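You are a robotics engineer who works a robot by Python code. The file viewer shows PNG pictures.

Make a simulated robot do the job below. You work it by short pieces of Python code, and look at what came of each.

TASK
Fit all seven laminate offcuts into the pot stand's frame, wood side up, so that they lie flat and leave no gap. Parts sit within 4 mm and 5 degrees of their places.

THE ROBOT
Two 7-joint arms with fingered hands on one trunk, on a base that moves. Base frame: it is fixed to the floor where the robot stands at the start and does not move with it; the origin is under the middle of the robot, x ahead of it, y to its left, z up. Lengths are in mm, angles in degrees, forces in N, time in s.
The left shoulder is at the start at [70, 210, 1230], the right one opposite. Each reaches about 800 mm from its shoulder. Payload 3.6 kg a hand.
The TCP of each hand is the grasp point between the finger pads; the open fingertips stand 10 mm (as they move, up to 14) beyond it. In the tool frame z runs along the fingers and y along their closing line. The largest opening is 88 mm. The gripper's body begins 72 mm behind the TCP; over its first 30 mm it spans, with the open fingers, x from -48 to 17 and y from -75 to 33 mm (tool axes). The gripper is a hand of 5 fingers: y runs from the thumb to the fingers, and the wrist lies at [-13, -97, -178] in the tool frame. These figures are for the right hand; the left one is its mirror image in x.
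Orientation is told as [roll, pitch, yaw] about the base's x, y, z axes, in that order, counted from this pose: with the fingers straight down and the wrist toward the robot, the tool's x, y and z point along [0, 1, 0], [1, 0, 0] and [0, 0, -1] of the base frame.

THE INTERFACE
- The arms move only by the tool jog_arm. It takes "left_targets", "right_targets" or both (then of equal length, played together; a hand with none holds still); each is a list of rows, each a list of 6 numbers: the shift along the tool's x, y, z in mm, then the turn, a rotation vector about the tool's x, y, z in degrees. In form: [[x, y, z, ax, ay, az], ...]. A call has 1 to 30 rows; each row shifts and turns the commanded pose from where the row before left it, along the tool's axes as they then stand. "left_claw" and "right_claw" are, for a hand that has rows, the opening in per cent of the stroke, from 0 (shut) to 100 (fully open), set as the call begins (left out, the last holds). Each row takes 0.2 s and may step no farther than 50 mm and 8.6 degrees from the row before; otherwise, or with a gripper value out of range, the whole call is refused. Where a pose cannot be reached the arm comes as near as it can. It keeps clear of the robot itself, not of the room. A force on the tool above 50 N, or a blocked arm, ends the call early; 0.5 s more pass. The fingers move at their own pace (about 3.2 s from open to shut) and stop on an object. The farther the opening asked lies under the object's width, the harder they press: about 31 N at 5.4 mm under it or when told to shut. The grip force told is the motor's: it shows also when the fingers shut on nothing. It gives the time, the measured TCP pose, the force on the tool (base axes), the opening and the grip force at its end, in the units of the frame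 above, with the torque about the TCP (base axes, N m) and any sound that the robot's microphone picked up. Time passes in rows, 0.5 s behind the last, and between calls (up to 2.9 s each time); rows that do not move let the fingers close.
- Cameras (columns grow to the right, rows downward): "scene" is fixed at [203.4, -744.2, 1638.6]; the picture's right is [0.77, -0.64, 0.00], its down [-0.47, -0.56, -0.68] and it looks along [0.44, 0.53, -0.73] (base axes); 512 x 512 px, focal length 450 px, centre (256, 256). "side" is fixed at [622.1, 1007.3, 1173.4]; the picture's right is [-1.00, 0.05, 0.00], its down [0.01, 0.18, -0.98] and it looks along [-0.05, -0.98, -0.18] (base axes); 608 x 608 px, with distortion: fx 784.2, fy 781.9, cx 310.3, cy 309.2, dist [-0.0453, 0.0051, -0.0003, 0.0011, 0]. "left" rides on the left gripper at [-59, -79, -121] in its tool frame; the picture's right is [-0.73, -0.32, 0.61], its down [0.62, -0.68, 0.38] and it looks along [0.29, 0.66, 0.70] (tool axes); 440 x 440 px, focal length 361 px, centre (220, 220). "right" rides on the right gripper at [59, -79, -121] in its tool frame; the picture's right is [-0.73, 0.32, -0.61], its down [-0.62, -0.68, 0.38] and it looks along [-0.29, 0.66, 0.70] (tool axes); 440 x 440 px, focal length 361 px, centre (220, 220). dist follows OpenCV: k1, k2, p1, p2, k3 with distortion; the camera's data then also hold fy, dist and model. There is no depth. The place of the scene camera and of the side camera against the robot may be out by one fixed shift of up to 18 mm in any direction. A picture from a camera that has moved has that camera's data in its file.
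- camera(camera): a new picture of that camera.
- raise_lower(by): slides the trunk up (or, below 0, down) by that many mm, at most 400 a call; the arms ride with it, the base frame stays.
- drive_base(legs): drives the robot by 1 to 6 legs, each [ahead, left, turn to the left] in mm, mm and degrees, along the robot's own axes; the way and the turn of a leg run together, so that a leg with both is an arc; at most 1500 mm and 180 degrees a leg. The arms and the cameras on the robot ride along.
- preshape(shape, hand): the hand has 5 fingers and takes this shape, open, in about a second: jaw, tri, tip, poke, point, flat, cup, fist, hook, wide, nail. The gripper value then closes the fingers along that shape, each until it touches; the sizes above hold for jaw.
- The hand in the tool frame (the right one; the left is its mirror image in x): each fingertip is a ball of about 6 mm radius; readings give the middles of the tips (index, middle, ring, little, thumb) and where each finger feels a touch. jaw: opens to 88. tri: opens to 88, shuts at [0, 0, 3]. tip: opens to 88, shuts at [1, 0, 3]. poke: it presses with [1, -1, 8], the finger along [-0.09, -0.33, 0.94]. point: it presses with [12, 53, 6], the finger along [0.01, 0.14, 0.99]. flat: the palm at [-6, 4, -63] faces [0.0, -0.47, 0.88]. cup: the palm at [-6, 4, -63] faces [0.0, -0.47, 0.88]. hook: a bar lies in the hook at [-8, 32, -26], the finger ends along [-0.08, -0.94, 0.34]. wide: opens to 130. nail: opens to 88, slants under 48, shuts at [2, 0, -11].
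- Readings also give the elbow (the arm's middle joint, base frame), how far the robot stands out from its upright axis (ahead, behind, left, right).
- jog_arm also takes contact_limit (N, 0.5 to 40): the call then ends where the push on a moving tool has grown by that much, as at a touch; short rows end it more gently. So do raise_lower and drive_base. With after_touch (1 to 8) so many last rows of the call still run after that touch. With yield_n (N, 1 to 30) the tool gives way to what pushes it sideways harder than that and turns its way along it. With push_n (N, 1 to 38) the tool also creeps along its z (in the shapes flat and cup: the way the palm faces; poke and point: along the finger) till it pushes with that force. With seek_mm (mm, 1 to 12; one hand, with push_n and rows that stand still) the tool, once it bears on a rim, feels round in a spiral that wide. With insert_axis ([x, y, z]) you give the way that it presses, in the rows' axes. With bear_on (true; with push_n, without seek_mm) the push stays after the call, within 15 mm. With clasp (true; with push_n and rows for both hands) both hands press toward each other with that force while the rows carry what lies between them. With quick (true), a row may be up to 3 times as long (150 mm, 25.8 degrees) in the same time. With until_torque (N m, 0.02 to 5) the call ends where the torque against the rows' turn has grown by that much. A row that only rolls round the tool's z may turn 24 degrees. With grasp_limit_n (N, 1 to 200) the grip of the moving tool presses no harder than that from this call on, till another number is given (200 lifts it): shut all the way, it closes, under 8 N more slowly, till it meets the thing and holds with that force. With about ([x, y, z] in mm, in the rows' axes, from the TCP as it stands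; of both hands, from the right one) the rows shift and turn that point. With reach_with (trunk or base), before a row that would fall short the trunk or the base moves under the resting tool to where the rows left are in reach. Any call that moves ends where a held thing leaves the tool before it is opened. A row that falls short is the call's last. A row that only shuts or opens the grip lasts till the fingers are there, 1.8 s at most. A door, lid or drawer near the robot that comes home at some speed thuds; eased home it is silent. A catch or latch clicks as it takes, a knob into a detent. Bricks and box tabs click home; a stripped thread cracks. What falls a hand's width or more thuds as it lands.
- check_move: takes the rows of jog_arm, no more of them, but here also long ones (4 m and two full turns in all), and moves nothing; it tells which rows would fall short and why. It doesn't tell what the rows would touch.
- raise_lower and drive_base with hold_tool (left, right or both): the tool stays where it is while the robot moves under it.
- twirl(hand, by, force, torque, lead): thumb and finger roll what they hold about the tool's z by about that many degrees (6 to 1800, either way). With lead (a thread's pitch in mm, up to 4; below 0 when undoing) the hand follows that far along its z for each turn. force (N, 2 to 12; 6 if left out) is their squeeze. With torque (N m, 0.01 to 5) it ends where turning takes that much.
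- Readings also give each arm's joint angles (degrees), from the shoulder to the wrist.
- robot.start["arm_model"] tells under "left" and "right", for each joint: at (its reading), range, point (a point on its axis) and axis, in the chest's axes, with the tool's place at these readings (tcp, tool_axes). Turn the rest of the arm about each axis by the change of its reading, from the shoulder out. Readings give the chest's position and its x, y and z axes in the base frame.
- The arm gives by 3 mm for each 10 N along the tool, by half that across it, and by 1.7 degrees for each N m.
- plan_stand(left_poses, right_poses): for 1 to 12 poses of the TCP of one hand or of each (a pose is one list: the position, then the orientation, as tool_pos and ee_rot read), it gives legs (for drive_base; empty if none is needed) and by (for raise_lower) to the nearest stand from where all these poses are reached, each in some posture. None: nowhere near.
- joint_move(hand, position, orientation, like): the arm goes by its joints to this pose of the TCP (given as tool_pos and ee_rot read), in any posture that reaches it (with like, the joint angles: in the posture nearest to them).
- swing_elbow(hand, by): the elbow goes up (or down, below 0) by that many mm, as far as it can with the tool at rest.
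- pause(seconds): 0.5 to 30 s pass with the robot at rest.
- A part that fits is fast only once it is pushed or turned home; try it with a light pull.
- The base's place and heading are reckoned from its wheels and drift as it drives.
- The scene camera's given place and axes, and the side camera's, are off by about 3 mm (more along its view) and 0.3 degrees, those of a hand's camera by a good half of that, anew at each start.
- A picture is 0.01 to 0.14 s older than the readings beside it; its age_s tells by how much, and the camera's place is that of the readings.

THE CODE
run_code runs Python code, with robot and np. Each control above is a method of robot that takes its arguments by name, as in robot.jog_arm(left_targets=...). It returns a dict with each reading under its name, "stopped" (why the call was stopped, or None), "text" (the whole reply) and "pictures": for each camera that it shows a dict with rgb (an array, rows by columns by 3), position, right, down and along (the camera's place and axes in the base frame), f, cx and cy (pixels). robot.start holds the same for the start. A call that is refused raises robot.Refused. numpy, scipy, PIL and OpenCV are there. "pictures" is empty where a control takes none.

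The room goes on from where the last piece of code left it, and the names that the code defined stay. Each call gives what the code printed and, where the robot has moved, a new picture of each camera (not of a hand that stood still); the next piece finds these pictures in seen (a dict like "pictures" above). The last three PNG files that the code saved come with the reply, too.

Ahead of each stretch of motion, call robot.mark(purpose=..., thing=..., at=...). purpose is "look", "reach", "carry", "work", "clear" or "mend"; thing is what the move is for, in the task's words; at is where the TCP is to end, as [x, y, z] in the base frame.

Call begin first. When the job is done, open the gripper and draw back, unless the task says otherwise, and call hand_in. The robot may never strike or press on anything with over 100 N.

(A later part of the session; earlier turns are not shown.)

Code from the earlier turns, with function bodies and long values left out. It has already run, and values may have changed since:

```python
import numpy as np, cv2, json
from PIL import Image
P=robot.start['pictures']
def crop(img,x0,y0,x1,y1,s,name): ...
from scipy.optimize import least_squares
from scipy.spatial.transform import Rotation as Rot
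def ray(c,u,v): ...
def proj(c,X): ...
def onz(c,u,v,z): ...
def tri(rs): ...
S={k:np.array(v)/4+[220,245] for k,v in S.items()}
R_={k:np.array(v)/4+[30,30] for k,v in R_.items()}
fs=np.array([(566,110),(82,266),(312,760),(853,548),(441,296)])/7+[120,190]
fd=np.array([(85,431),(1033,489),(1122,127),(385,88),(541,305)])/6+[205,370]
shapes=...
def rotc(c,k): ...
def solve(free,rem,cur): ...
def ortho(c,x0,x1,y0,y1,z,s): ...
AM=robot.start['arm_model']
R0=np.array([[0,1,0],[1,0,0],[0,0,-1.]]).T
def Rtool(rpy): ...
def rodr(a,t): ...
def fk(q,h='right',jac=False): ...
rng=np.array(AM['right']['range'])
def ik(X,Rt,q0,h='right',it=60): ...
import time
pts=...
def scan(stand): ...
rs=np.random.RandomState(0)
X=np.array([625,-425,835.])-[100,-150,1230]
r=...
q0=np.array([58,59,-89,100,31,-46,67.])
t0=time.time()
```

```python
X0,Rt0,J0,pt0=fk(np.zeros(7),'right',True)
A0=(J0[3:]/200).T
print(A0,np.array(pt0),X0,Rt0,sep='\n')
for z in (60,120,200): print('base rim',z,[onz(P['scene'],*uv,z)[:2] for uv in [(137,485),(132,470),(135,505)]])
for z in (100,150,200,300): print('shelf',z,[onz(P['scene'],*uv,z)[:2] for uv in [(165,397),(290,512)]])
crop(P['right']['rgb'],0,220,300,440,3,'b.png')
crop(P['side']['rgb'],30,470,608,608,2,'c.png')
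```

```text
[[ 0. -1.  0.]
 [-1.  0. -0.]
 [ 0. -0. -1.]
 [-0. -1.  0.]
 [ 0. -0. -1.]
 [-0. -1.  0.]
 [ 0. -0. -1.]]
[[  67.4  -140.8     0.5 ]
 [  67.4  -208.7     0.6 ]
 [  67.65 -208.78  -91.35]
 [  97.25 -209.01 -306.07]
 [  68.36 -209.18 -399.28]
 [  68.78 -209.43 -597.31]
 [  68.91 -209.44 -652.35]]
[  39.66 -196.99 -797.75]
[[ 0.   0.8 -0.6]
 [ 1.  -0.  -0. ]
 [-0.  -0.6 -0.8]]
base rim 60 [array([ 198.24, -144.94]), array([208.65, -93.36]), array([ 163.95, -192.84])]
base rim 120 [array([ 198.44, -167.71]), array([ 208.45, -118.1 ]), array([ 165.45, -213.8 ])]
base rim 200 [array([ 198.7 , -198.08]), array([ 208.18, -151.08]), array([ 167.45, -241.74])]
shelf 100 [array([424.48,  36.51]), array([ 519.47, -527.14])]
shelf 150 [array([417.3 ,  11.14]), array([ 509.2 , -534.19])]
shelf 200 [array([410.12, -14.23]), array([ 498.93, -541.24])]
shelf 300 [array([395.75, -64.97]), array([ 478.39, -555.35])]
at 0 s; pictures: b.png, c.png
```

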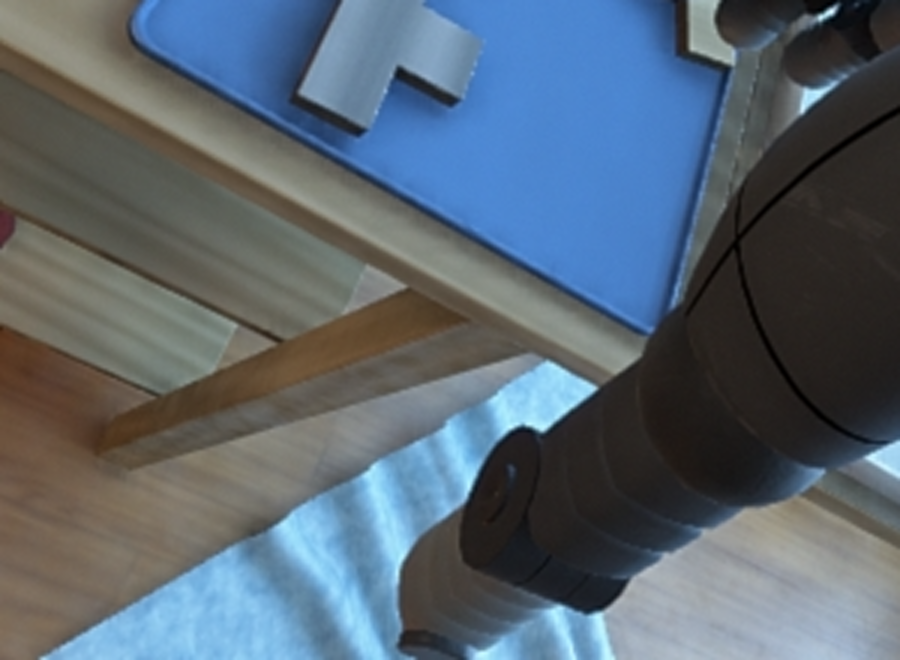

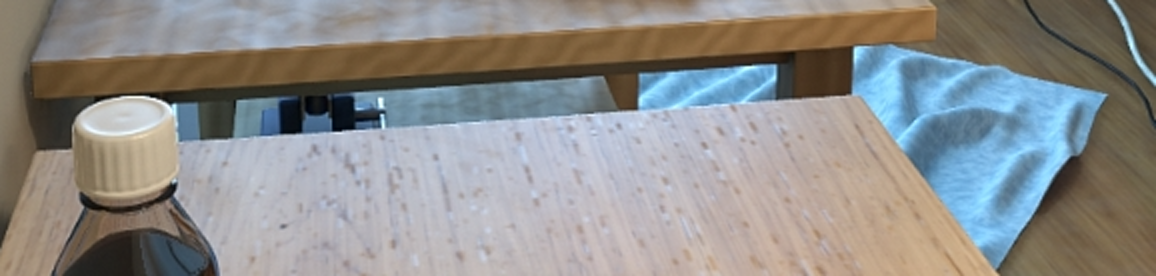

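```python
print('towel',[onz(P['right'],*uv,0)[:2] for uv in [(180,341),(15,438),(100,385)]],'leg',onz(P['right'],33,370,0),onz(P['right'],45,376,0))
Sh=np.array([67.4,-208.7,0.6]);e0=np.array([29.2,0,-306.7]);w0=np.array([-29.2,0,-291.2])
Rt00=Rot.from_matrix(Rt0).as_matrix();wt=Rt00.T@(np.array(pt0[5])-X0)
q4s=np.radians(np.linspace(11.3,144,400))
def RY(t): c,s=np.cos(t),np.sin(t);return np.array([[c,0,s],[0,1,0],[-s,0,c]])
ds=np.array([np.linalg.norm(e0+RY(-t)@w0) for t in q4s])
sw=np.radians(np.arange(-180,180,4.))
def allik(X,Rt):
    W=X+Rt@wt-Sh;d=np.linalg.norm(W)
    if d>ds[0] or d<ds[-1]: return None
    q4=np.interp(-d,-ds,q4s);v=e0+RY(-q4)@w0
    a=np.cross(v,W);Ra=Rot.from_rotvec(a/np.linalg.norm(a)*np.arccos(np.clip(v@W/d/np.linalg.norm(v),-1,1)))
    Rs=Rot.from_rotvec(sw[:,None]*W/d)*Ra
    q123=-Rs.as_euler('YXZ',degrees=True)
    alt=np.c_[(q123[:,0]+360)%360-180,180-q123[:,1],(q123[:,2]+360)%360-180]
    Rw=(Rs*Rot.from_matrix(RY(-q4))).inv()*Rot.from_matrix(Rt@Rt00.T)
    q567=-Rw.as_euler('ZYZ',degrees=True)
    Q=np.c_[q123,np.full(len(sw),np.degrees(q4)),q567]
    mg=np.minimum(Q-rng[:,0],rng[:,1]-Q);mg[:,3]=np.minimum(mg[:,3],(ds[0]-d)/2)
    return Q,mg.min(1),Rs.apply(e0)+Sh
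def best(stand,p,yaw,z=835.):
    sx,sy,sz,hd=stand;Rz=rodr([0,0,1],np.radians(hd))
    r=allik(Rz.T@(np.array([p[0],p[1],z])-[sx,sy,sz]),Rz.T@Rtool([0,0,yaw]))
    if r is None: return -99,None,None
    i=r[1].argmax();return r[1][i],r[0][i],r[2][i]
def scan(stand):
    print(stand,'yaws',list(range(-105,181,15)))
    for n,p in pts.items():
        print(n.ljust(3),''.join(('%3d'%m if (m:=best(stand,p,y)[0])>-20 else '  -')+('|' if y%90==0 else ' ') for y in range(-105,181,15)))
for st in [(180,-180,1230,7),(180,-200,1280,7),(180,-150,1200,7)]:
    scan(st);print(best(st,pts['F'],-83),best(st,pts['L'],-84),best(st,(540,-60),168),sep='\n')
```

```text
towel [array([ 799.44, -961.8 ]), array([ 325.22, -635.46]), array([ 534.91, -770.01])] leg [ 479.95 -572.56    0.  ] [ 481.89 -610.84    0.  ]
(180, -180, 1230, 7) yaws [-105, -90, -75, -60, -45, -30, -15, 0, 15, 30, 45, 60, 75, 90, 105, 120, 135, 150, 165, 180]
U     -   -|  6  15  23  27  27  24| 18   9   -   -   -   -|  -   -   -   -   -   -|
V     -   5| 12  16  20  26  34  43| 40  32  23  11   0   -|  -   -   -   -   -   -|
L    12  10| 14  17  24  31  42  50| 51  41  30  18   7   -|  -   -   -   -   -   -|
W     6   5|  6  10  15  25  32  34| 39  44  50  39  30  22| 16  10   4   1   2   6|
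F    -5   0|  2   2   4   8  17  21| 24  27  32  38  43  37| 29  22  15  11   7   7|
T4    0  -2| -3   1   5   4   4   6|  8  11  15  19  24  28| 31  28  22  17  12   9|
fL    -   -|  -   - -19 -14  -9  -4|  1   8  14  18  19  19| 17  13   8   0   -   -|
fV   -2  -3|  0   2   6   7   7  10| 13  20  29  33  37  42| 43  36  30  24  16  11|
fU    3   2|  0  -5  -4   0   4   5|  8  10  18  22  25  29| 34  39  35  30  24  18|
(np.float64(1.432989576317496), array([  94.78,   37.75, -141.05,  108.5 ,   66.41,  -79.57,  169.75]), array([ 322.16, -381.94,   -0.9 ]))
(np.float64(11.824463201957855), array([  88.84,   40.5 , -135.18,   70.48,   71.89,  -68.48,  134.25]), array([ 313.5 , -392.25,  -25.11]))
(np.float64(19.138857224622903), array([  83.22,   -3.86, -125.69,   68.61,  139.87,  -61.82, -111.97]), array([ 367.67, -164.39,  -52.25]))
(180, -200, 1280, 7) yaws [-105, -90, -75, -60, -45, -30, -15, 0, 15, 30, 45, 60, 75, 90, 105, 120, 135, 150, 165, 180]
U     -   -|  -   6  13  17  18  16| 10   2   -   -   -   -|  -   -   -   -   -   -|
V     -   -|  5  15  23  29  33  33| 29  23  14   3   -   -|  -   -   -   -   -   -|
L    13  12| 16  20  25  34  44  49| 42  33  23  12   0   -|  -   -   -   -   -   -|
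W     6   8|  9  12  17  25  37  40| 44  49  54  44  34  25| 18  13   8   4   3   5|
F    -6   0|  2   4   8  11  17  29| 31  34  38  44  49  41| 32  26  20  14  10   8|
T4    2   0|  0   4  11  13  13  14| 16  18  22  26  30  34| 37  32  26  20  17  14|
fL    -   -|  -   -   -   - -12  -4|  1   6  10  13  14  13| 10   5  -5   -   -   -|
fV   -5  -2|  0   3   5   5   7   9| 14  22  32  41  46  47| 44  37  31  23  16   8|
fU    0  -1| -3  -6  -1   1   4   9| 13  16  21  31  35  39| 43  39  36  30  23  18|
(np.float64(0.8536154023118456), array([  84.55,   33.06, -137.01,  100.02,   63.81,  -78.7 ,  171.15]), array([ 332.07, -359.32,  -46.12]))
(np.float64(14.403090659274696), array([  79.35,   35.28, -130.8 ,   61.93,   70.29,  -66.6 ,  135.36]), array([ 322.47, -367.81,  -66.79]))
(np.float64(13.915272720824069), array([  71.97,   -9.08, -122.11,   53.09,  133.2 ,  -66.17, -114.84]), array([ 346.86, -135.85, -106.7 ]))
(180, -150, 1200, 7) yaws [-105, -90, -75, -60, -45, -30, -15, 0, 15, 30, 45, 60, 75, 90, 105, 120, 135, 150, 165, 180]
U     -   -|  9  19  26  29  29  25| 18   9   -   -   -   -|  -   -   -   -   -   -|
V     -   8| 11  14  21  27  34  42| 43  35  25  13   1   -|  -   -   -   -   -   -|
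L    14  12| 13  17  24  31  42  50| 50  40  28  16   5   -|  -   -   -   -   -   -|
W     8   7|  7   8  16  27  31  34| 38  39  45  34  26  18| 12   4   0  -1   1   5|
F    -3   1|  0   1   3  10  17  19| 22  26  31  37  41  33| 25  17  12   7   5   7|
T4   -2  -4| -4  -1   1   0   1   3|  6  10  14  19  21  23| 27  21  15  10   7   4|
fL    -   -|  - -18 -14 -10  -6  -1|  3  10  16  22  25  25| 24  21  16  11   3  -7|
fV    0  -3| -1   0   5   6   7   8| 13  20  23  26  30  36| 41  35  30  23  17  12|
fU    6   5|  1  -2  -6  -1   3   5|  5   9  13  14  17  22| 27  32  34  29  24  19|
(np.float64(0.5243472207255309), array([ 103.09,   42.27, -146.48,  113.07,   67.08,  -78.19,  166.77]), array([ 304.53, -403.07,   30.75]))
(np.float64(12.748224934552281), array([  90.37,  -10.25,  129.58,   73.14, -148.5 ,  -27.59,   68.56]), array([ 373.32, -176.26,  -16.  ]))
(np.float64(19.846689403652427), array([  87.96,    3.21, -124.05,   79.32,  137.88,  -61.15, -109.03]), array([ 374.2 , -201.71,  -26.69]))
at 0 s; pictures: none, as the robot has not moved
```

```python
from scipy.ndimage import map_coordinates, gaussian_filter1d
def outline(cs):
    cs=set(cs);E={}
    for x,y in cs:
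        if (x,y-1) not in cs:E[(2*x-1,2*y-1)]=(2*x+1,2*y-1)
        if (x+1,y) not in cs:E[(2*x+1,2*y-1)]=(2*x+1,2*y+1)
        if (x,y+1) not in cs:E[(2*x+1,2*y+1)]=(2*x-1,2*y+1)
        if (x-1,y) not in cs:E[(2*x-1,2*y+1)]=(2*x-1,2*y-1)
    p=min(E);L=[p]
    while E[L[-1]]!=p:L.append(E[L[-1]])
    L=np.array(L)/2.
    a=L-np.roll(L,1,0);b=np.roll(L,-1,0)-L
    k=np.abs(a[:,0]*b[:,1]-a[:,1]*b[:,0])>0.1
    n=np.c_[a[:,1],-a[:,0]]+np.c_[b[:,1],-b[:,0]]
    return L[k],n[k]      # ccw corners, outward offset directions
OL={n:outline(s) for n,s in shapes.items()}
OL['B']=outline([(3,5),(4,5),(3,6),(4,6)]);OL['R']=outline([(u,v) for u in range(5) for v in range(7)])
def poly(n,c,g): L,N=OL[n];return L*c-N*g
def R2(t): t=np.radians(t);return np.array([[np.cos(t),-np.sin(t)],[np.sin(t),np.cos(t)]])
def place(pl,x,y,t,z): q=pl@R2(t).T+[x,y];return np.c_[q,np.full(len(q),z)]
def edges_of(Pg): return np.stack([Pg,np.roll(Pg,-1,0)],1)
def find_edges(cam,E,search=2.5,seg=8,trim=2.5,minc=6,mask=None):
    """E: (n,2,3) edges -> list of (edge idx, image point, strength)"""
    img=cam['rgb'].astype(float);out=[]
    ss=np.arange(-search-2,search+2.01,0.25)
    for i,(A,B) in enumerate(E):
        a,b=proj(cam,np.array([A,B]));L=np.linalg.norm(b-a)
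        if L<2*trim+2 or L>3000: continue
        d=(b-a)/L;nn=np.array([-d[1],d[0]]);ns=max(1,int(round((L-2*trim)/seg)))
        for j in range(ns):
            t=np.linspace(trim+(L-2*trim)*j/ns,trim+(L-2*trim)*(j+1)/ns,9)
            Q=a+t[:,None,None]*d+ss[None,:,None]*nn
            if Q.min()<1 or Q.max()>img.shape[0]-1: continue
            if mask is not None and mask[Q[...,1].astype(int),Q[...,0].astype(int)].any(): continue
            pr=np.stack([map_coordinates(img[...,k],[Q[...,1]-.5,Q[...,0]-.5],order=1).mean(0) for k in range(3)],1)
            g=np.linalg.norm(gaussian_filter1d(pr,2.0,axis=0,order=1,mode='nearest'),axis=1)*4
            ok=np.where((g[1:-1]>=g[:-2])&(g[1:-1]>=g[2:])&(np.abs(ss[1:-1])<=search)&(g[1:-1]>minc))[0]+1
            if not len(ok): continue
            k=ok[np.argmax(g[ok]*np.exp(-0.5*(ss[ok]/(search*0.6))**2))]
            den=g[k-1]-2*g[k]+g[k+1];s=ss[k]+(0.25*0.5*(g[k-1]-g[k+1])/den if den<0 else 0)
            out.append((i,*(a+t.mean()*d+s*nn),g[k]))
    return np.array(out).reshape(-1,4)
def eres(cam,E,ob):
    if not len(ob): return np.zeros(0)
    i=ob[:,0].astype(int);a=proj(cam,E[i,0]);b=proj(cam,E[i,1]);d=b-a;d/=np.linalg.norm(d,axis=1)[:,None]
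    return (ob[:,2]-a[:,1])*d[:,0]-(ob[:,1]-a[:,0])*d[:,1]
def adj(cam,d):
    c=dict(cam);R=Rot.from_rotvec(np.radians(d[3:6])).as_matrix()
    c['position']=np.array(cam['position'])+d[:3]
    for k in('right','down','along'):c[k]=R@np.array(cam[k])
    return c
def overlay(cam,E,box,s,name,ob=None,gam=1.0):
    x0,y0,x1,y1=box
    im=cv2.resize(cam['rgb'][y0:y1,x0:x1],None,fx=s,fy=s,interpolation=cv2.INTER_CUBIC)
    im=np.ascontiguousarray((255*(im/255.)**gam).astype(np.uint8))
    for A,B in E:
        a,b=((proj(cam,np.array([A,B]))-[x0,y0])*s-.5)*16
        cv2.line(im,tuple(int(v) for v in a),tuple(int(v) for v in b),(255,0,0),1,cv2.LINE_AA,4)
    if ob is not None:
        for o in ob: cv2.circle(im,tuple(int(v) for v in ((o[1:3]-[x0,y0])*s-.5)*16),32,(0,255,0),-1,cv2.LINE_AA,4)
    Image.fromarray(im).save(name)
names=list(shapes)
th0={'T4':9,'F':7,'T5':6,'V':60,'U':8,'L':5,'W':25}
pose={}
for n in names:
    Q=np.array([onz(P['scene'],*uv,833)[:2] for uv in S[n]])
    def f(p):
        M=place(poly(n,31.7,.6),*p,0)[:,:2];D=np.linalg.norm(M[:,None]-Q[None],axis=2);return (M[D.argmin(0)]-Q).ravel()
    c0=Q.mean(0)-R2(th0[n])@poly(n,31.7,.6).mean(0)
    pose[n]=least_squares(f,[*c0,th0[n]]).x;print(n,pose[n])
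fo=np.array([444.3,-133.1])+R2(-12.4)@[33,33]
# params: 21 piece, c,g,ztop, frame x,y,t,zrim,outer offset, zblock, shift3, cams 4x6
x=np.r_[np.concatenate([pose[n] for n in names]),31.8,.6,833,fo,-12.4,833,17.5,837.5,np.zeros(3+24)]
cn=['scene','side','right','left']
def model(x):
    c,g,zt=x[21:24]
    Ep=np.concatenate([edges_of(place(poly(n,c,g),*x[3*i:3*i+3],zt)) for i,n in enumerate(names)])
    Ef=np.concatenate([edges_of(place(poly('R',c,-x[28]),*x[24:28])),edges_of(place(poly('B',c,g),*x[24:27],x[29]))])
    cams={}
    for i,k in enumerate(cn):
        d=x[33+6*i:39+6*i].copy()
        if i<2:d[:3]+=x[30:33]
        cams[k]=adj(P[k],d)
    return {'scene':np.r_[Ep,Ef],'side':np.r_[Ep,Ef],'right':Ep,'left':Ef},cams
sig=np.r_[[10]*3,[2.5]*3,[.2]*3,[2.5]*3,[.2]*3,[1.3]*3,[.12]*3,[1.3]*3,[.12]*3]
for srch in (3,2.5,2,1.5,1.2,1.2):
    E,cams=model(x);ob={k:find_edges(cams[k],E[k],srch,trim=2) for k in cn}
    def f(x):
        E,cams=model(x);return np.r_[np.concatenate([eres(cams[k],E[k],ob[k]) for k in cn])/0.4,x[30:]/sig]
    r=least_squares(f,x,loss='soft_l1');x=r.x
    print(srch,[ (k,len(ob[k]),np.median(np.abs(eres(model(x)[1][k],model(x)[0][k],ob[k]))).round(2)) for k in cn])
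print(x[:21].reshape(7,3),x[21:30],x[30:33],x[33:].reshape(4,6),sep='\n')
x_start=x.copy()
E,cams=model(x)
overlay(cams['right'],E['right'],(80,60,280,280),5,'a.png',ob['right'])
overlay(cams['left'],E['left'],(240,180,440,440),4,'b.png',ob['left'])
overlay(cams['side'],E['side'],(120,315,405,470),5,'c.png',ob['side'])
```

```text
T4 [ 509.27 -442.11    9.59]
F [ 625.41 -422.77    6.61]
T5 [ 767.98 -407.28    6.35]
V [ 815.98 -414.77   59.15]
U [ 851.92 -513.47    9.1 ]
L [ 796.89 -538.79    6.07]
W [ 644.12 -544.99   23.82]
3 [('scene', 141, np.float64(0.07)), ('side', 145, np.float64(0.46)), ('right', 137, np.float64(0.12)), ('left', 30, np.float64(0.14))]
2.5 [('scene', 145, np.float64(0.1)), ('side', 143, np.float64(0.38)), ('right', 136, np.float64(0.09)), ('left', 32, np.float64(0.14))]
2 [('scene', 145, np.float64(0.14)), ('side', 143, np.float64(0.35)), ('right', 134, np.float64(0.1)), ('left', 32, np.float64(0.19))]
1.5 [('scene', 145, np.float64(0.13)), ('side', 143, np.float64(0.35)), ('right', 134, np.float64(0.1)), ('left', 32, np.float64(0.19))]
1.2 [('scene', 145, np.float64(0.13)), ('side', 140, np.float64(0.31)), ('right', 133, np.float64(0.09)), ('left', 29, np.float64(0.16))]
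1.2 [('scene', 145, np.float64(0.11)), ('side', 130, np.float64(0.13)), ('right', 133, np.float64(0.11)), ('left', 28, np.float64(0.11))]
[[ 516.61 -441.45    9.66]
 [ 633.61 -422.63    6.41]
 [ 777.04 -406.54    6.52]
 [ 824.93 -413.75   59.63]
 [ 861.06 -513.41    9.59]
 [ 807.23 -538.3     6.22]
 [ 652.28 -544.92   23.89]]
[  32.16    0.18  825.14  489.56 -109.79  -12.57  821.65   18.81  826.63]
[ 2.19  8.82 -3.78]
[[ 1.37 -0.05  1.09 -0.67 -0.18 -0.01]
 [-1.18  0.47 -1.4   0.14 -0.02  0.22]
 [-2.23  1.96  0.3  -0.13  0.04  0.01]
 [ 1.99 -3.05 -0.24 -0.11 -0.09 -0.07]]
at 0 s; pictures: a.png, b.png, c.png
```

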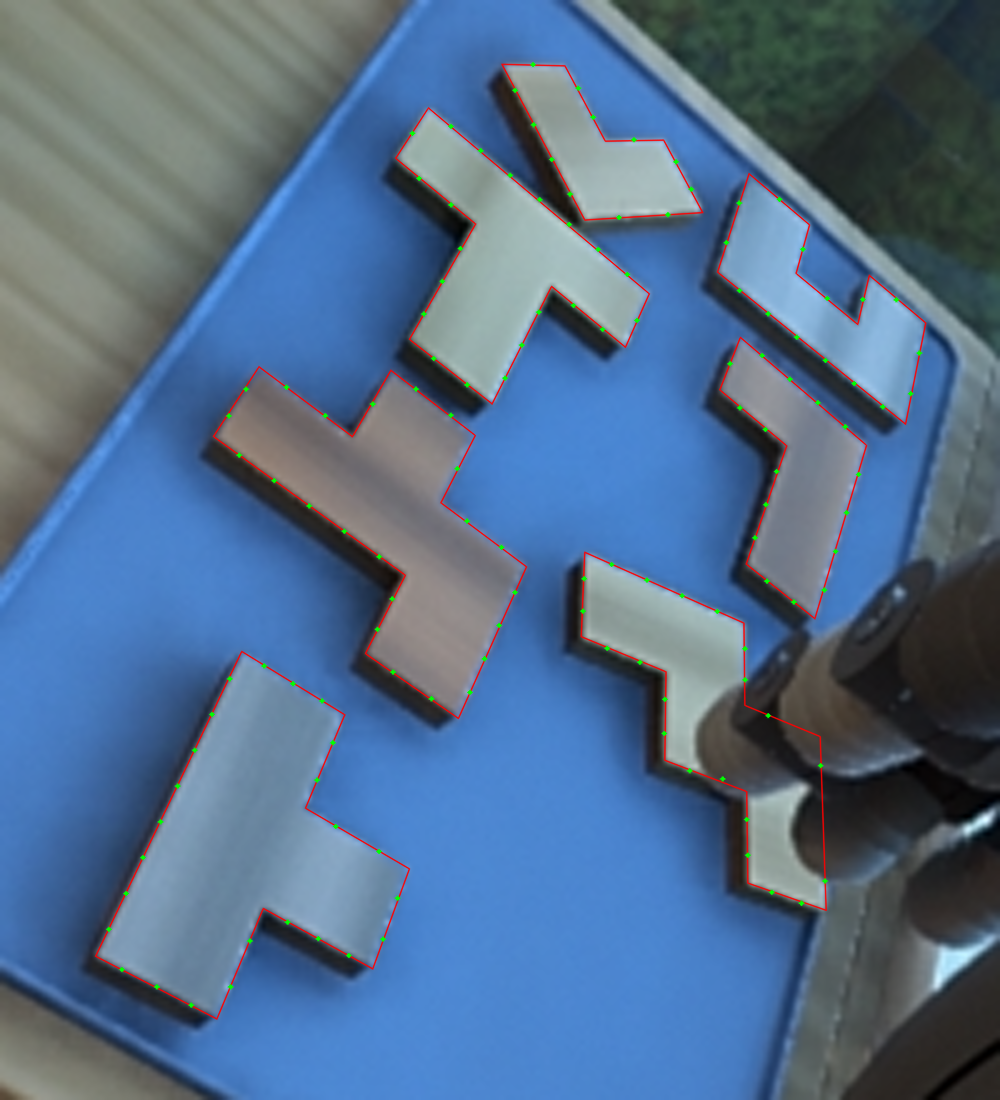

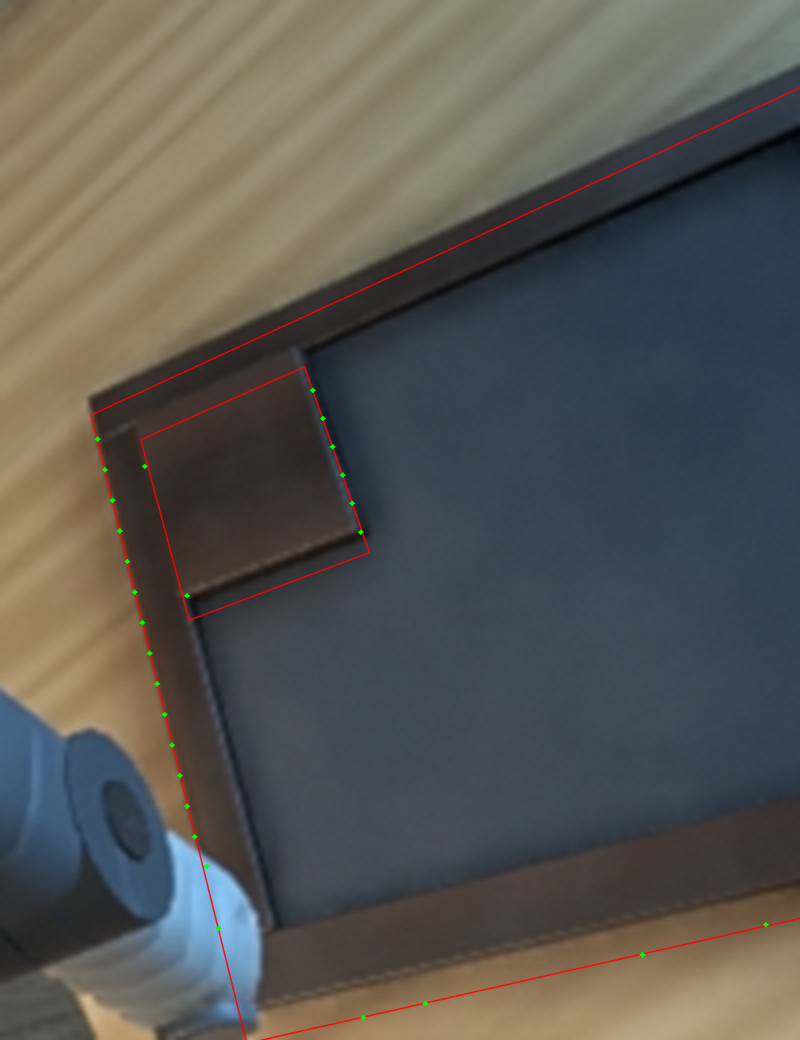

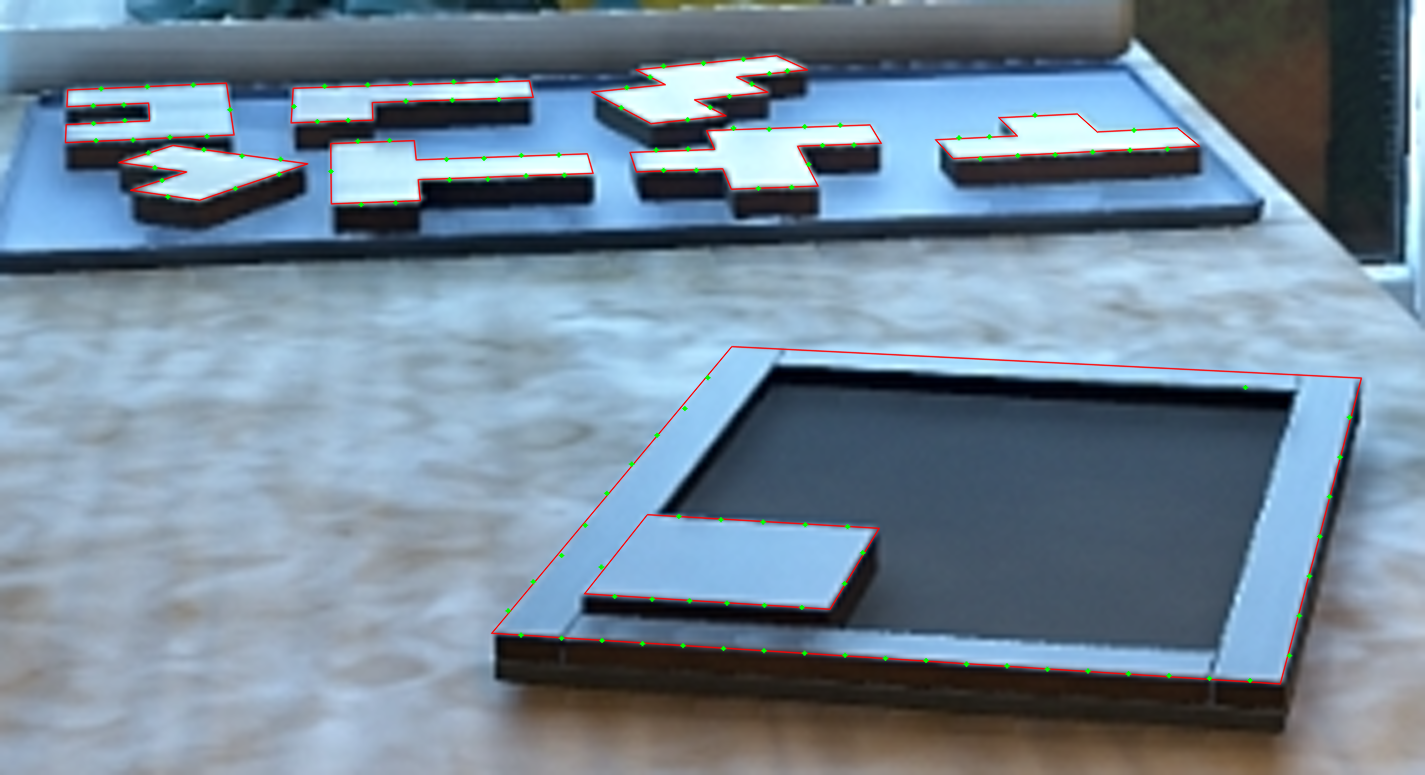

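```python
x=np.r_[np.concatenate([pose[n] for n in names]),31.8,.4,833,fo,-12.4,833,17.5,837.5,np.zeros(3+24)]
E,cams=model(x)
man={'scene':np.r_[np.concatenate(list(S.values())),fs],'right':np.concatenate(list(R_.values())),'side':np.r_[fd[[0,1,2,4]],np.array([(189,386),(491,403)])/6+[205,370]],'left':np.array([(89,398),(359,528),(298,347),(180,596)])/4+[240,180]}
idx={k:np.linalg.norm(proj(cams[k],E[k][:,0])[:,None]-man[k][None],axis=2).argmin(0) for k in cn}
Eo,co=model(x_start);npc=len(Eo['right'])
obs=find_edges(co['side'],Eo['right'],1.2,trim=2)
def f(x):
    E,cams=model(x)
    return np.r_[np.concatenate([(proj(cams[k],E[k][idx[k],0])-man[k]).ravel() for k in cn])/0.5,eres(cams['side'],E['side'],obs)/.5,x[30:]/sig]
x=least_squares(f,x).x
print(x[21:30],x[30:33],x[33:].reshape(4,6),sep='\n')
for srch in (2,1.5,1.2,1.2):
    E,cams=model(x);ob={k:find_edges(cams[k],E[k],srch,trim=2) for k in cn}
    def f(x):
        E,cams=model(x);e=np.concatenate([eres(cams[k],E[k],ob[k]) for k in cn]);e=e/(1+(e/.4)**2)**.25
        return np.r_[e/0.6,x[30:]/sig]
    r=least_squares(f,x);x=r.x
    print(srch,[ (k,len(ob[k]),np.median(np.abs(eres(model(x)[1][k],model(x)[0][k],ob[k]))).round(2)) for k in cn])
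print(x[:21].reshape(7,3),x[21:30],x[30:33],x[33:].reshape(4,6),sep='\n')
x_start=x.copy()
E,cams=model(x)
overlay(cams['scene'],E['scene'],(120,190,260,310),7,'a.png',ob['scene'],.6)
overlay(cams['left'],E['left'],(240,180,440,440),4,'b.png',ob['left'],.6)
overlay(cams['side'],E['side'],(120,315,405,470),5,'c.png',ob['side'])
```

```text
[  31.84    0.37  825.03  494.26 -105.76  -12.5   824.38   17.96  829.33]
[ 7.25 -3.47 -6.16]
[[ 0.25  0.2   0.48  0.06 -0.02 -0.  ]
 [ 0.21 -0.41 -0.86  0.18 -0.    0.05]
 [ 0.17 -0.43  0.3  -0.01  0.09 -0.07]
 [-0.29  0.49 -0.19  0.02  0.01  0.05]]
2 [('scene', 142, np.float64(0.09)), ('side', 146, np.float64(0.12)), ('right', 134, np.float64(0.08)), ('left', 73, np.float64(0.14))]
1.5 [('scene', 145, np.float64(0.08)), ('side', 146, np.float64(0.11)), ('right', 134, np.float64(0.08)), ('left', 74, np.float64(0.15))]
1.2 [('scene', 144, np.float64(0.08)), ('side', 144, np.float64(0.11)), ('right', 133, np.float64(0.08)), ('left', 72, np.float64(0.15))]
1.2 [('scene', 144, np.float64(0.08)), ('side', 144, np.float64(0.11)), ('right', 133, np.float64(0.08)), ('left', 72, np.float64(0.15))]
[[ 518.83 -442.8     9.63]
 [ 635.8  -424.11    6.33]
 [ 778.92 -408.12    6.4 ]
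 [ 826.79 -415.23   59.37]
 [ 862.23 -514.8     9.29]
 [ 808.41 -539.74    6.17]
 [ 653.97 -546.25   23.66]]
[  31.95   -0.    824.45  494.24 -106.14  -12.68  823.03   18.27  827.89]
[ 7.15 -0.11 -8.05]
[[ 0.4  -0.24 -0.13 -0.06 -0.13 -0.02]
 [ 0.04  0.23 -0.37  0.11 -0.03  0.08]
 [ 0.34  0.15 -0.33 -0.02  0.07 -0.04]
 [-0.46 -0.15  0.47 -0.01  0.01 -0.  ]]
at 0 s; pictures: a.png, b.png, c.png
```

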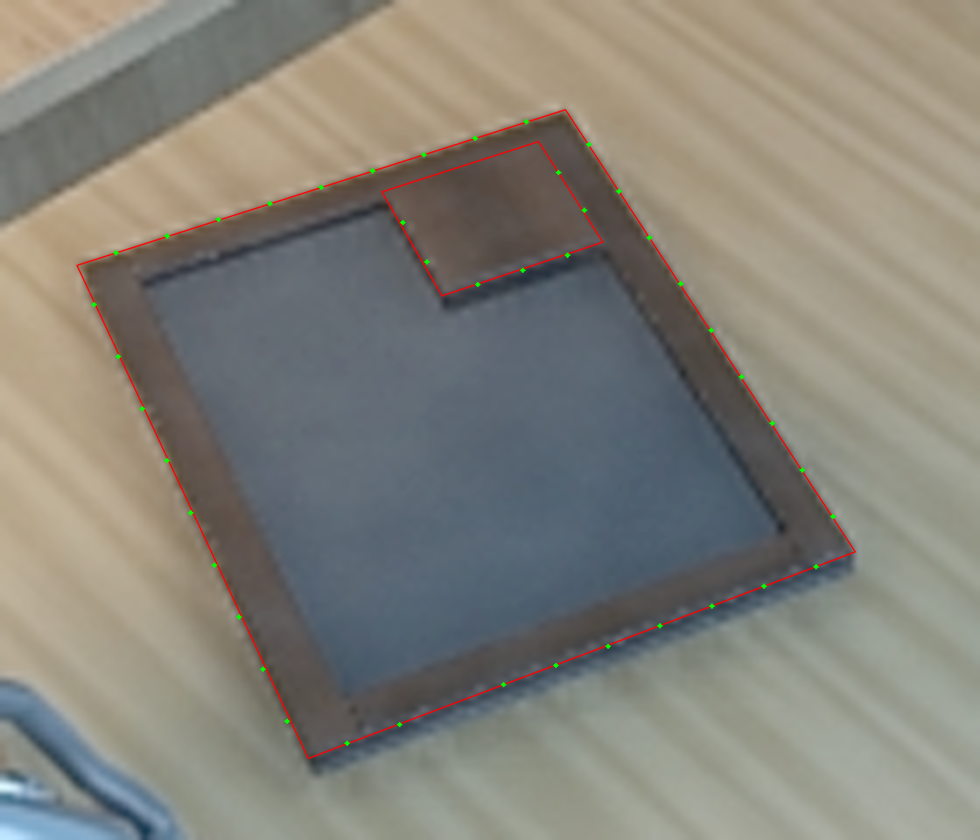

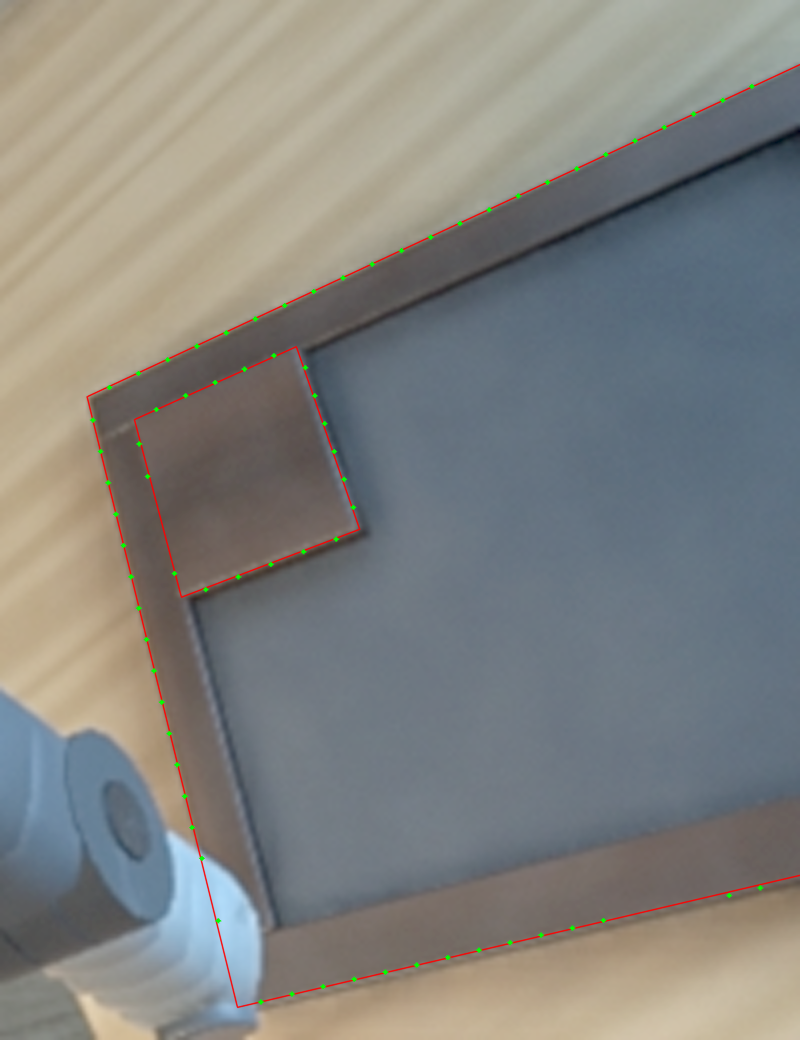

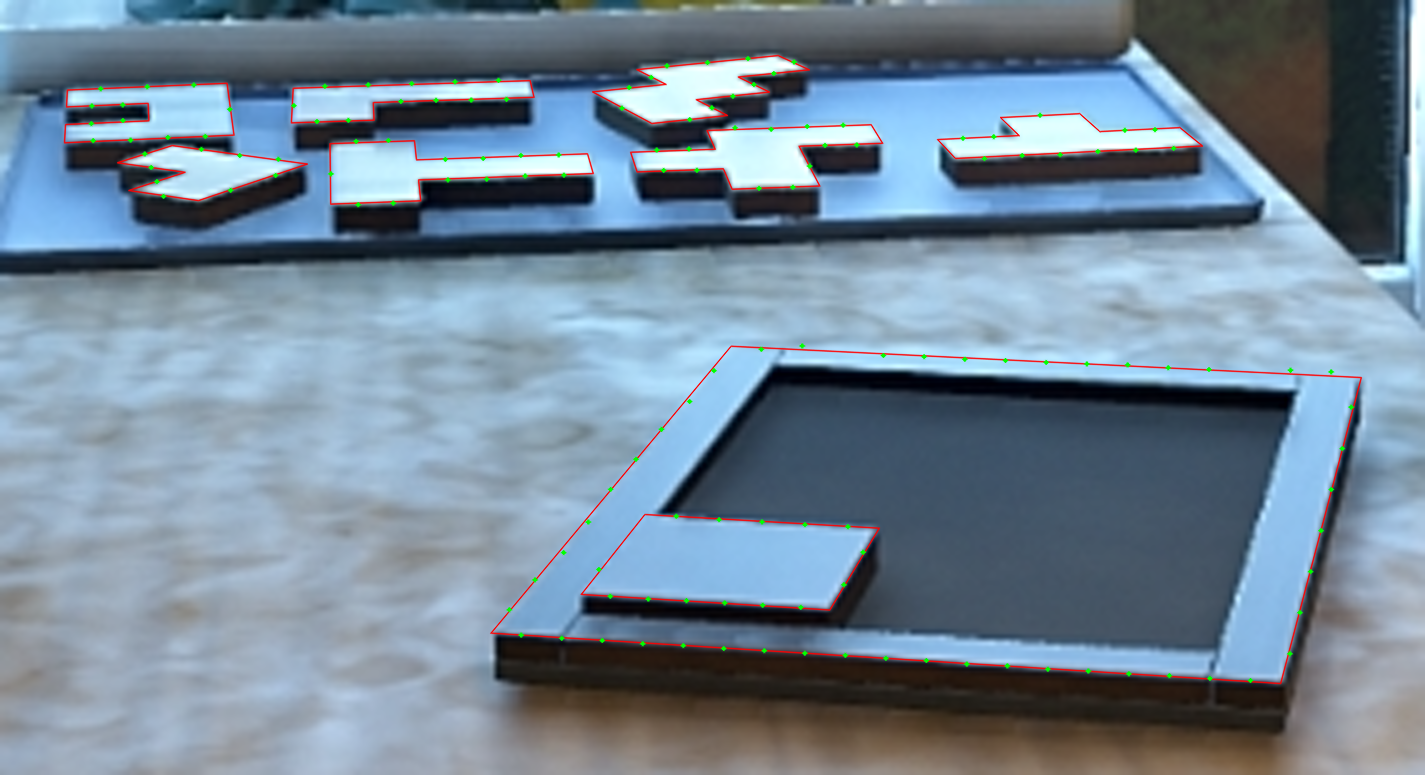

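```python
def brief(r,h='right'):
    print('t',r['t'],'stopped',r['stopped'])
    for k in r:
        if k.startswith(h) or k in('robot x, y, heading','chest position') or 'sound' in k: print('  ',k,r[k])
robot.mark(purpose='reach',thing='L-shaped laminate offcut',at=[581,-570,1090])
r=robot.drive_base(legs=[[175,-175,7]])
print(r['text']);last=r
```

```text
t: 2.3
left_tool_pos: [697.1, -126.6, 1140.7]
left_ee_rot: [0.2, 0.3, 7.1]
left_ft_force: [0.5, 0.5, 0.1]
left_moment: [0.03, -0.03, 0.01]
left_opening: 88.1
left_gripper_force: 0.0
left_shape: jaw
left_fingertips: [[-4.8, 49.0, 2.1], [9.4, 50.0, 2.7], [22.8, 50.1, -0.5], [35.6, 47.6, -15.5], [0.2, -50.0, 0.8]]
left_joint angles: [112.5, 17.2, -98.5, 102.6, 73.5, -81.0, 87.8]
left_elbow: [497.5, 151.1, 1342.6]
right_tool_pos: [582.6, -570.9, 1089.5]
right_ee_rot: [0.2, 0.2, 7.0]
right_ft_force: [-0.1, 0.4, 0.3]
right_moment: [-0.01, 0.03, -0.02]
right_opening: 87.8
right_gripper_force: 0.0
right_shape: jaw
right_fingertips: [[4.5, 49.1, 2.7], [-8.9, 49.8, 3.3], [-23.5, 50.4, 0.4], [-36.0, 47.7, -16.1], [-0.5, -49.6, 0.5]]
right_joint angles: [9.8, 146.7, -48.8, 128.8, 7.8, 9.5, 115.8]
right_elbow: [276.0, -553.2, 1472.2]
trunk travel left (down, up): [-766.0, 174.0]
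robot x, y, heading: [184.9, -167.4, 7.1]
stands out: [579.0, 267.0, 326.0, 517.0]
chest position: [187.5, -164.5, 1230.0]
chest axes: [[0.9924, 0.1226, -0.0033], [-0.1226, 0.9925, 0.0024], [0.0035, -0.002, 1.0]]
at 2 s; pictures: scene, right, left, side
```

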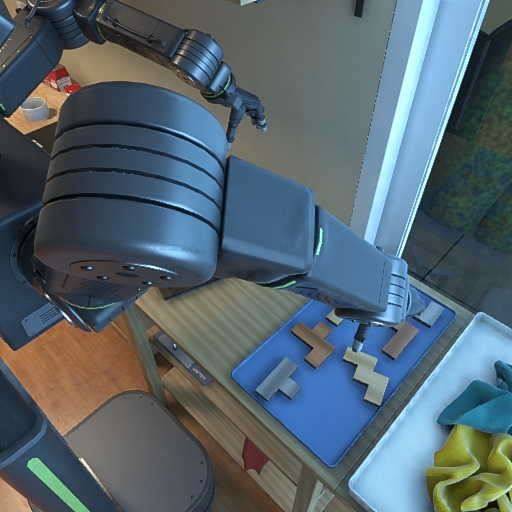

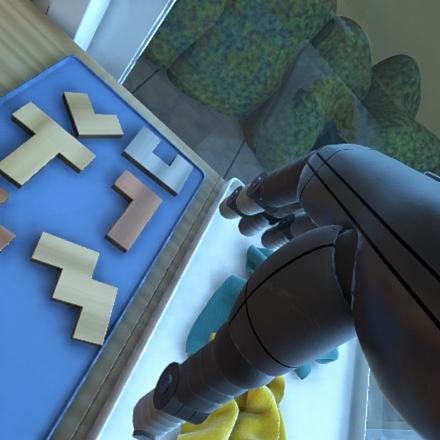

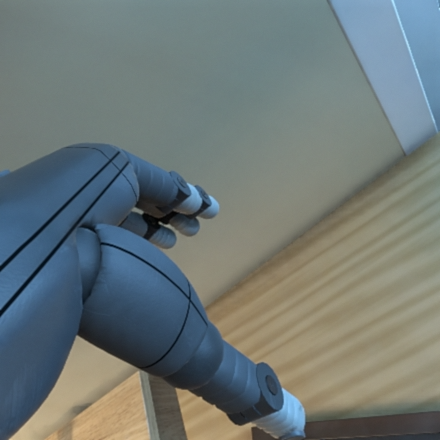

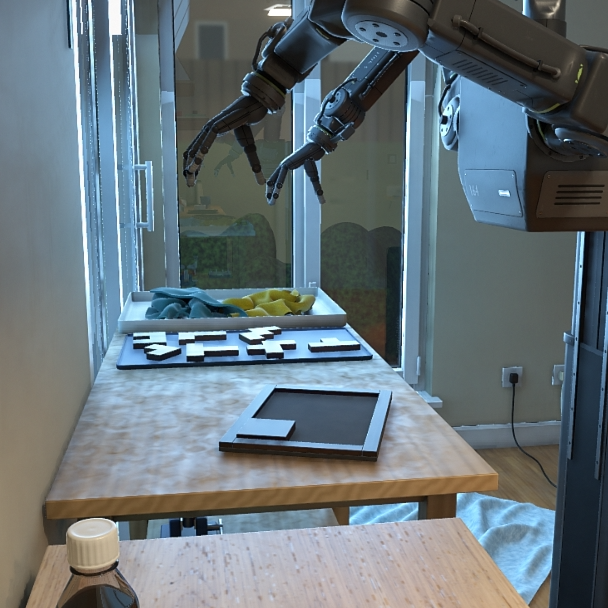

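```python
pics={'d_right':seen['right'],'d_left':seen['left']}
C=32.0;G=0.2
pose={n:x_start[3*i:3*i+3].copy() for i,n in enumerate(names)}
FR=x_start[24:27].copy();ZT=824.5
dR=x_start[45:51]
cam=seen['right']
def drift(p,d): return np.r_[R2(d[2])@(p[:2]-[185,-167])+[185,-167]+d[:2],p[2]+d[2]]
d=np.zeros(4)
def Ed(d): return np.concatenate([edges_of(place(poly(n,C,G),*drift(pose[n],d),ZT+d[3])) for n in names])
for s in (5,4,3,2,1.5,1.2):
    ob=find_edges(cam,Ed(d),s);d=least_squares(lambda d:eres(cam,Ed(d),ob),d,loss='soft_l1',f_scale=.3).x
    print(d,len(ob),np.median(np.abs(eres(cam,Ed(d),ob))))
overlay(cam,Ed(d),(0,80,220,360),4,'a.png',ob)
def rows_from(poses,start):
    p,R=start;out=[]
    for p2,Rn in poses:
        out.append([*(R.T@(p2-p)),*Rot.from_matrix(R.T@Rn).as_rotvec(degrees=True)]);p,R=p2,Rn
    return [[float(v) for v in r] for r in out]
def meas(r,h='right'): return np.array(r[h+'_tool_pos'],float),Rtool(r[h+'_ee_rot'])
def line(a,b,n,ease=True):
    t=np.arange(1,n+1)/n
    if ease:t=0.5*t+0.5*(3*t*t-2*t**3)
    a=np.array(a,float);b=np.array(b,float)
    return [a+(b-a)*k for k in t]
def toposes(L): return [(np.array(v[:3]),Rtool(v[3:])) for v in L]
def cur6(r,h='right'): return np.r_[r[h+'_tool_pos'],r[h+'_ee_rot']]
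CT={}
for h in('left','right'):
    p,R=meas(robot.start,h);c=P[h]
    CT[h]={'position':R.T@(c['position']-p),**{k:R.T@c[k] for k in('right','down','along')}}
print(CT)
def camat(v,h='right'):
    R=Rtool(v[3:]);c={k:R@CT[h][k] for k in CT[h]};c['position']=c['position']+v[:3];c.update(f=361.3,cx=220.,cy=220.);return c
Fo=place(poly('R',C,-18),*FR,823)
for v in [(560,230,1050,0,0,-75),(520,230,1020,0,0,-70),(600,220,1030,0,0,-90),(480,220,1030,0,0,-55)]:
    c=camat(np.array(v,float),'left');print(v,proj(c,Fo).round(0).tolist(),np.linalg.norm(c['position']-Fo.mean(0)))
    print(robot.check_move(left_targets=rows_from(toposes(line(cur6(last,'left'),v,15)),meas(last,'left')))['text'])
v=(777,-543,880,0,0,-84)
print(robot.check_move(right_targets=rows_from(toposes(line(cur6(last),v,15)),meas(last))))
```

```text
[-4.23  3.06 -0.03  2.34] 141 0.09417981301665979
[-4.19  3.13 -0.03  2.34] 138 0.08737027230462457
[-4.19  3.13 -0.03  2.34] 138 0.08746597853410276
[-4.19  3.13 -0.03  2.34] 139 0.08671404303442753
[-4.21  3.11 -0.03  2.35] 140 0.08736127501335933
[-4.22  3.1  -0.03  2.35] 141 0.08894618243946995
{'left': {'position': array([ -59.15,  -78.91, -120.27]), 'right': array([-0.73, -0.32,  0.61]), 'down': array([ 0.62, -0.68,  0.38]), 'along': array([0.29, 0.66, 0.7 ])}, 'right': {'position': array([  59.11,  -78.21, -120.86]), 'right': array([-0.72,  0.32, -0.61]), 'down': array([-0.62, -0.68,  0.38]), 'along': array([-0.29,  0.66,  0.69])}}
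(560, 230, 1050, 0, 0, -75) [[361.0, 45.0], [236.0, 107.0], [230.0, 261.0], [393.0, 227.0]] 480.05329729387927
every row is in reach
left fingertips at the last pose, as now bent (base frame): [[564.0, 183.0, 1049.0], [578.0, 186.0, 1048.0], [592.0, 190.0, 1051.0], [604.0, 195.0, 1067.0], [544.0, 280.0, 1049.0]]
(520, 230, 1020, 0, 0, -70) [[348.0, 35.0], [222.0, 93.0], [198.0, 251.0], [353.0, 230.0]] 465.54490530007405
every row is in reach
left fingertips at the last pose, as now bent (base frame): [[529.0, 184.0, 1019.0], [542.0, 188.0, 1018.0], [555.0, 193.0, 1021.0], [567.0, 199.0, 1037.0], [500.0, 279.0, 1019.0]]
(600, 220, 1030, 0, 0, -90) [[312.0, 54.0], [201.0, 136.0], [229.0, 285.0], [396.0, 205.0]] 463.0123128713879
every row is in reach
left fingertips at the last pose, as now bent (base frame): [[592.0, 173.0, 1029.0], [606.0, 172.0, 1028.0], [620.0, 172.0, 1031.0], [633.0, 174.0, 1047.0], [597.0, 272.0, 1029.0]]
(480, 220, 1030, 0, 0, -55) [[400.0, 30.0], [261.0, 65.0], [204.0, 224.0], [344.0, 243.0]] 469.71148696252834
every row is in reach
left fingertips at the last pose, as now bent (base frame): [[501.0, 179.0, 1029.0], [513.0, 186.0, 1028.0], [524.0, 194.0, 1031.0], [534.0, 203.0, 1047.0], [448.0, 263.0, 1029.0]]
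{'stopped': None, 'text': 'right hand would fall short: row 14, 15 (row 14: joint 1, 2 at its end (1 is at the shoulder); short by 12.0 mm and 4.0 degrees; another posture of the arm reaches the last pose; with reach_with the robot looks for a place from which the rows are in reach)\nright fingertips at the last pose, as now bent (base frame): [[784.0, -590.0, 881.0], [770.0, -592.0, 880.0], [756.0, -593.0, 883.0], [743.0, -593.0, 899.0], [768.0, -492.0, 882.0]]', 'right hand would fall short': 'row 14, 15 (row 14: joint 1, 2 at its end (1 is at the shoulder); short by 12.0 mm and 4.0 degrees; another posture of the arm reaches the last pose; with reach_with the robot looks for a place from which the rows are in reach)', 'right fingertips at the last pose, as now bent (base frame)': [[784.0, -590.0, 881.0], [770.0, -592.0, 880.0], [756.0, -593.0, 883.0], [743.0, -593.0, 899.0], [768.0, -492.0, 882.0]], 'pictures': {}}
at 2 s; pictures: scene, side, a.png
```

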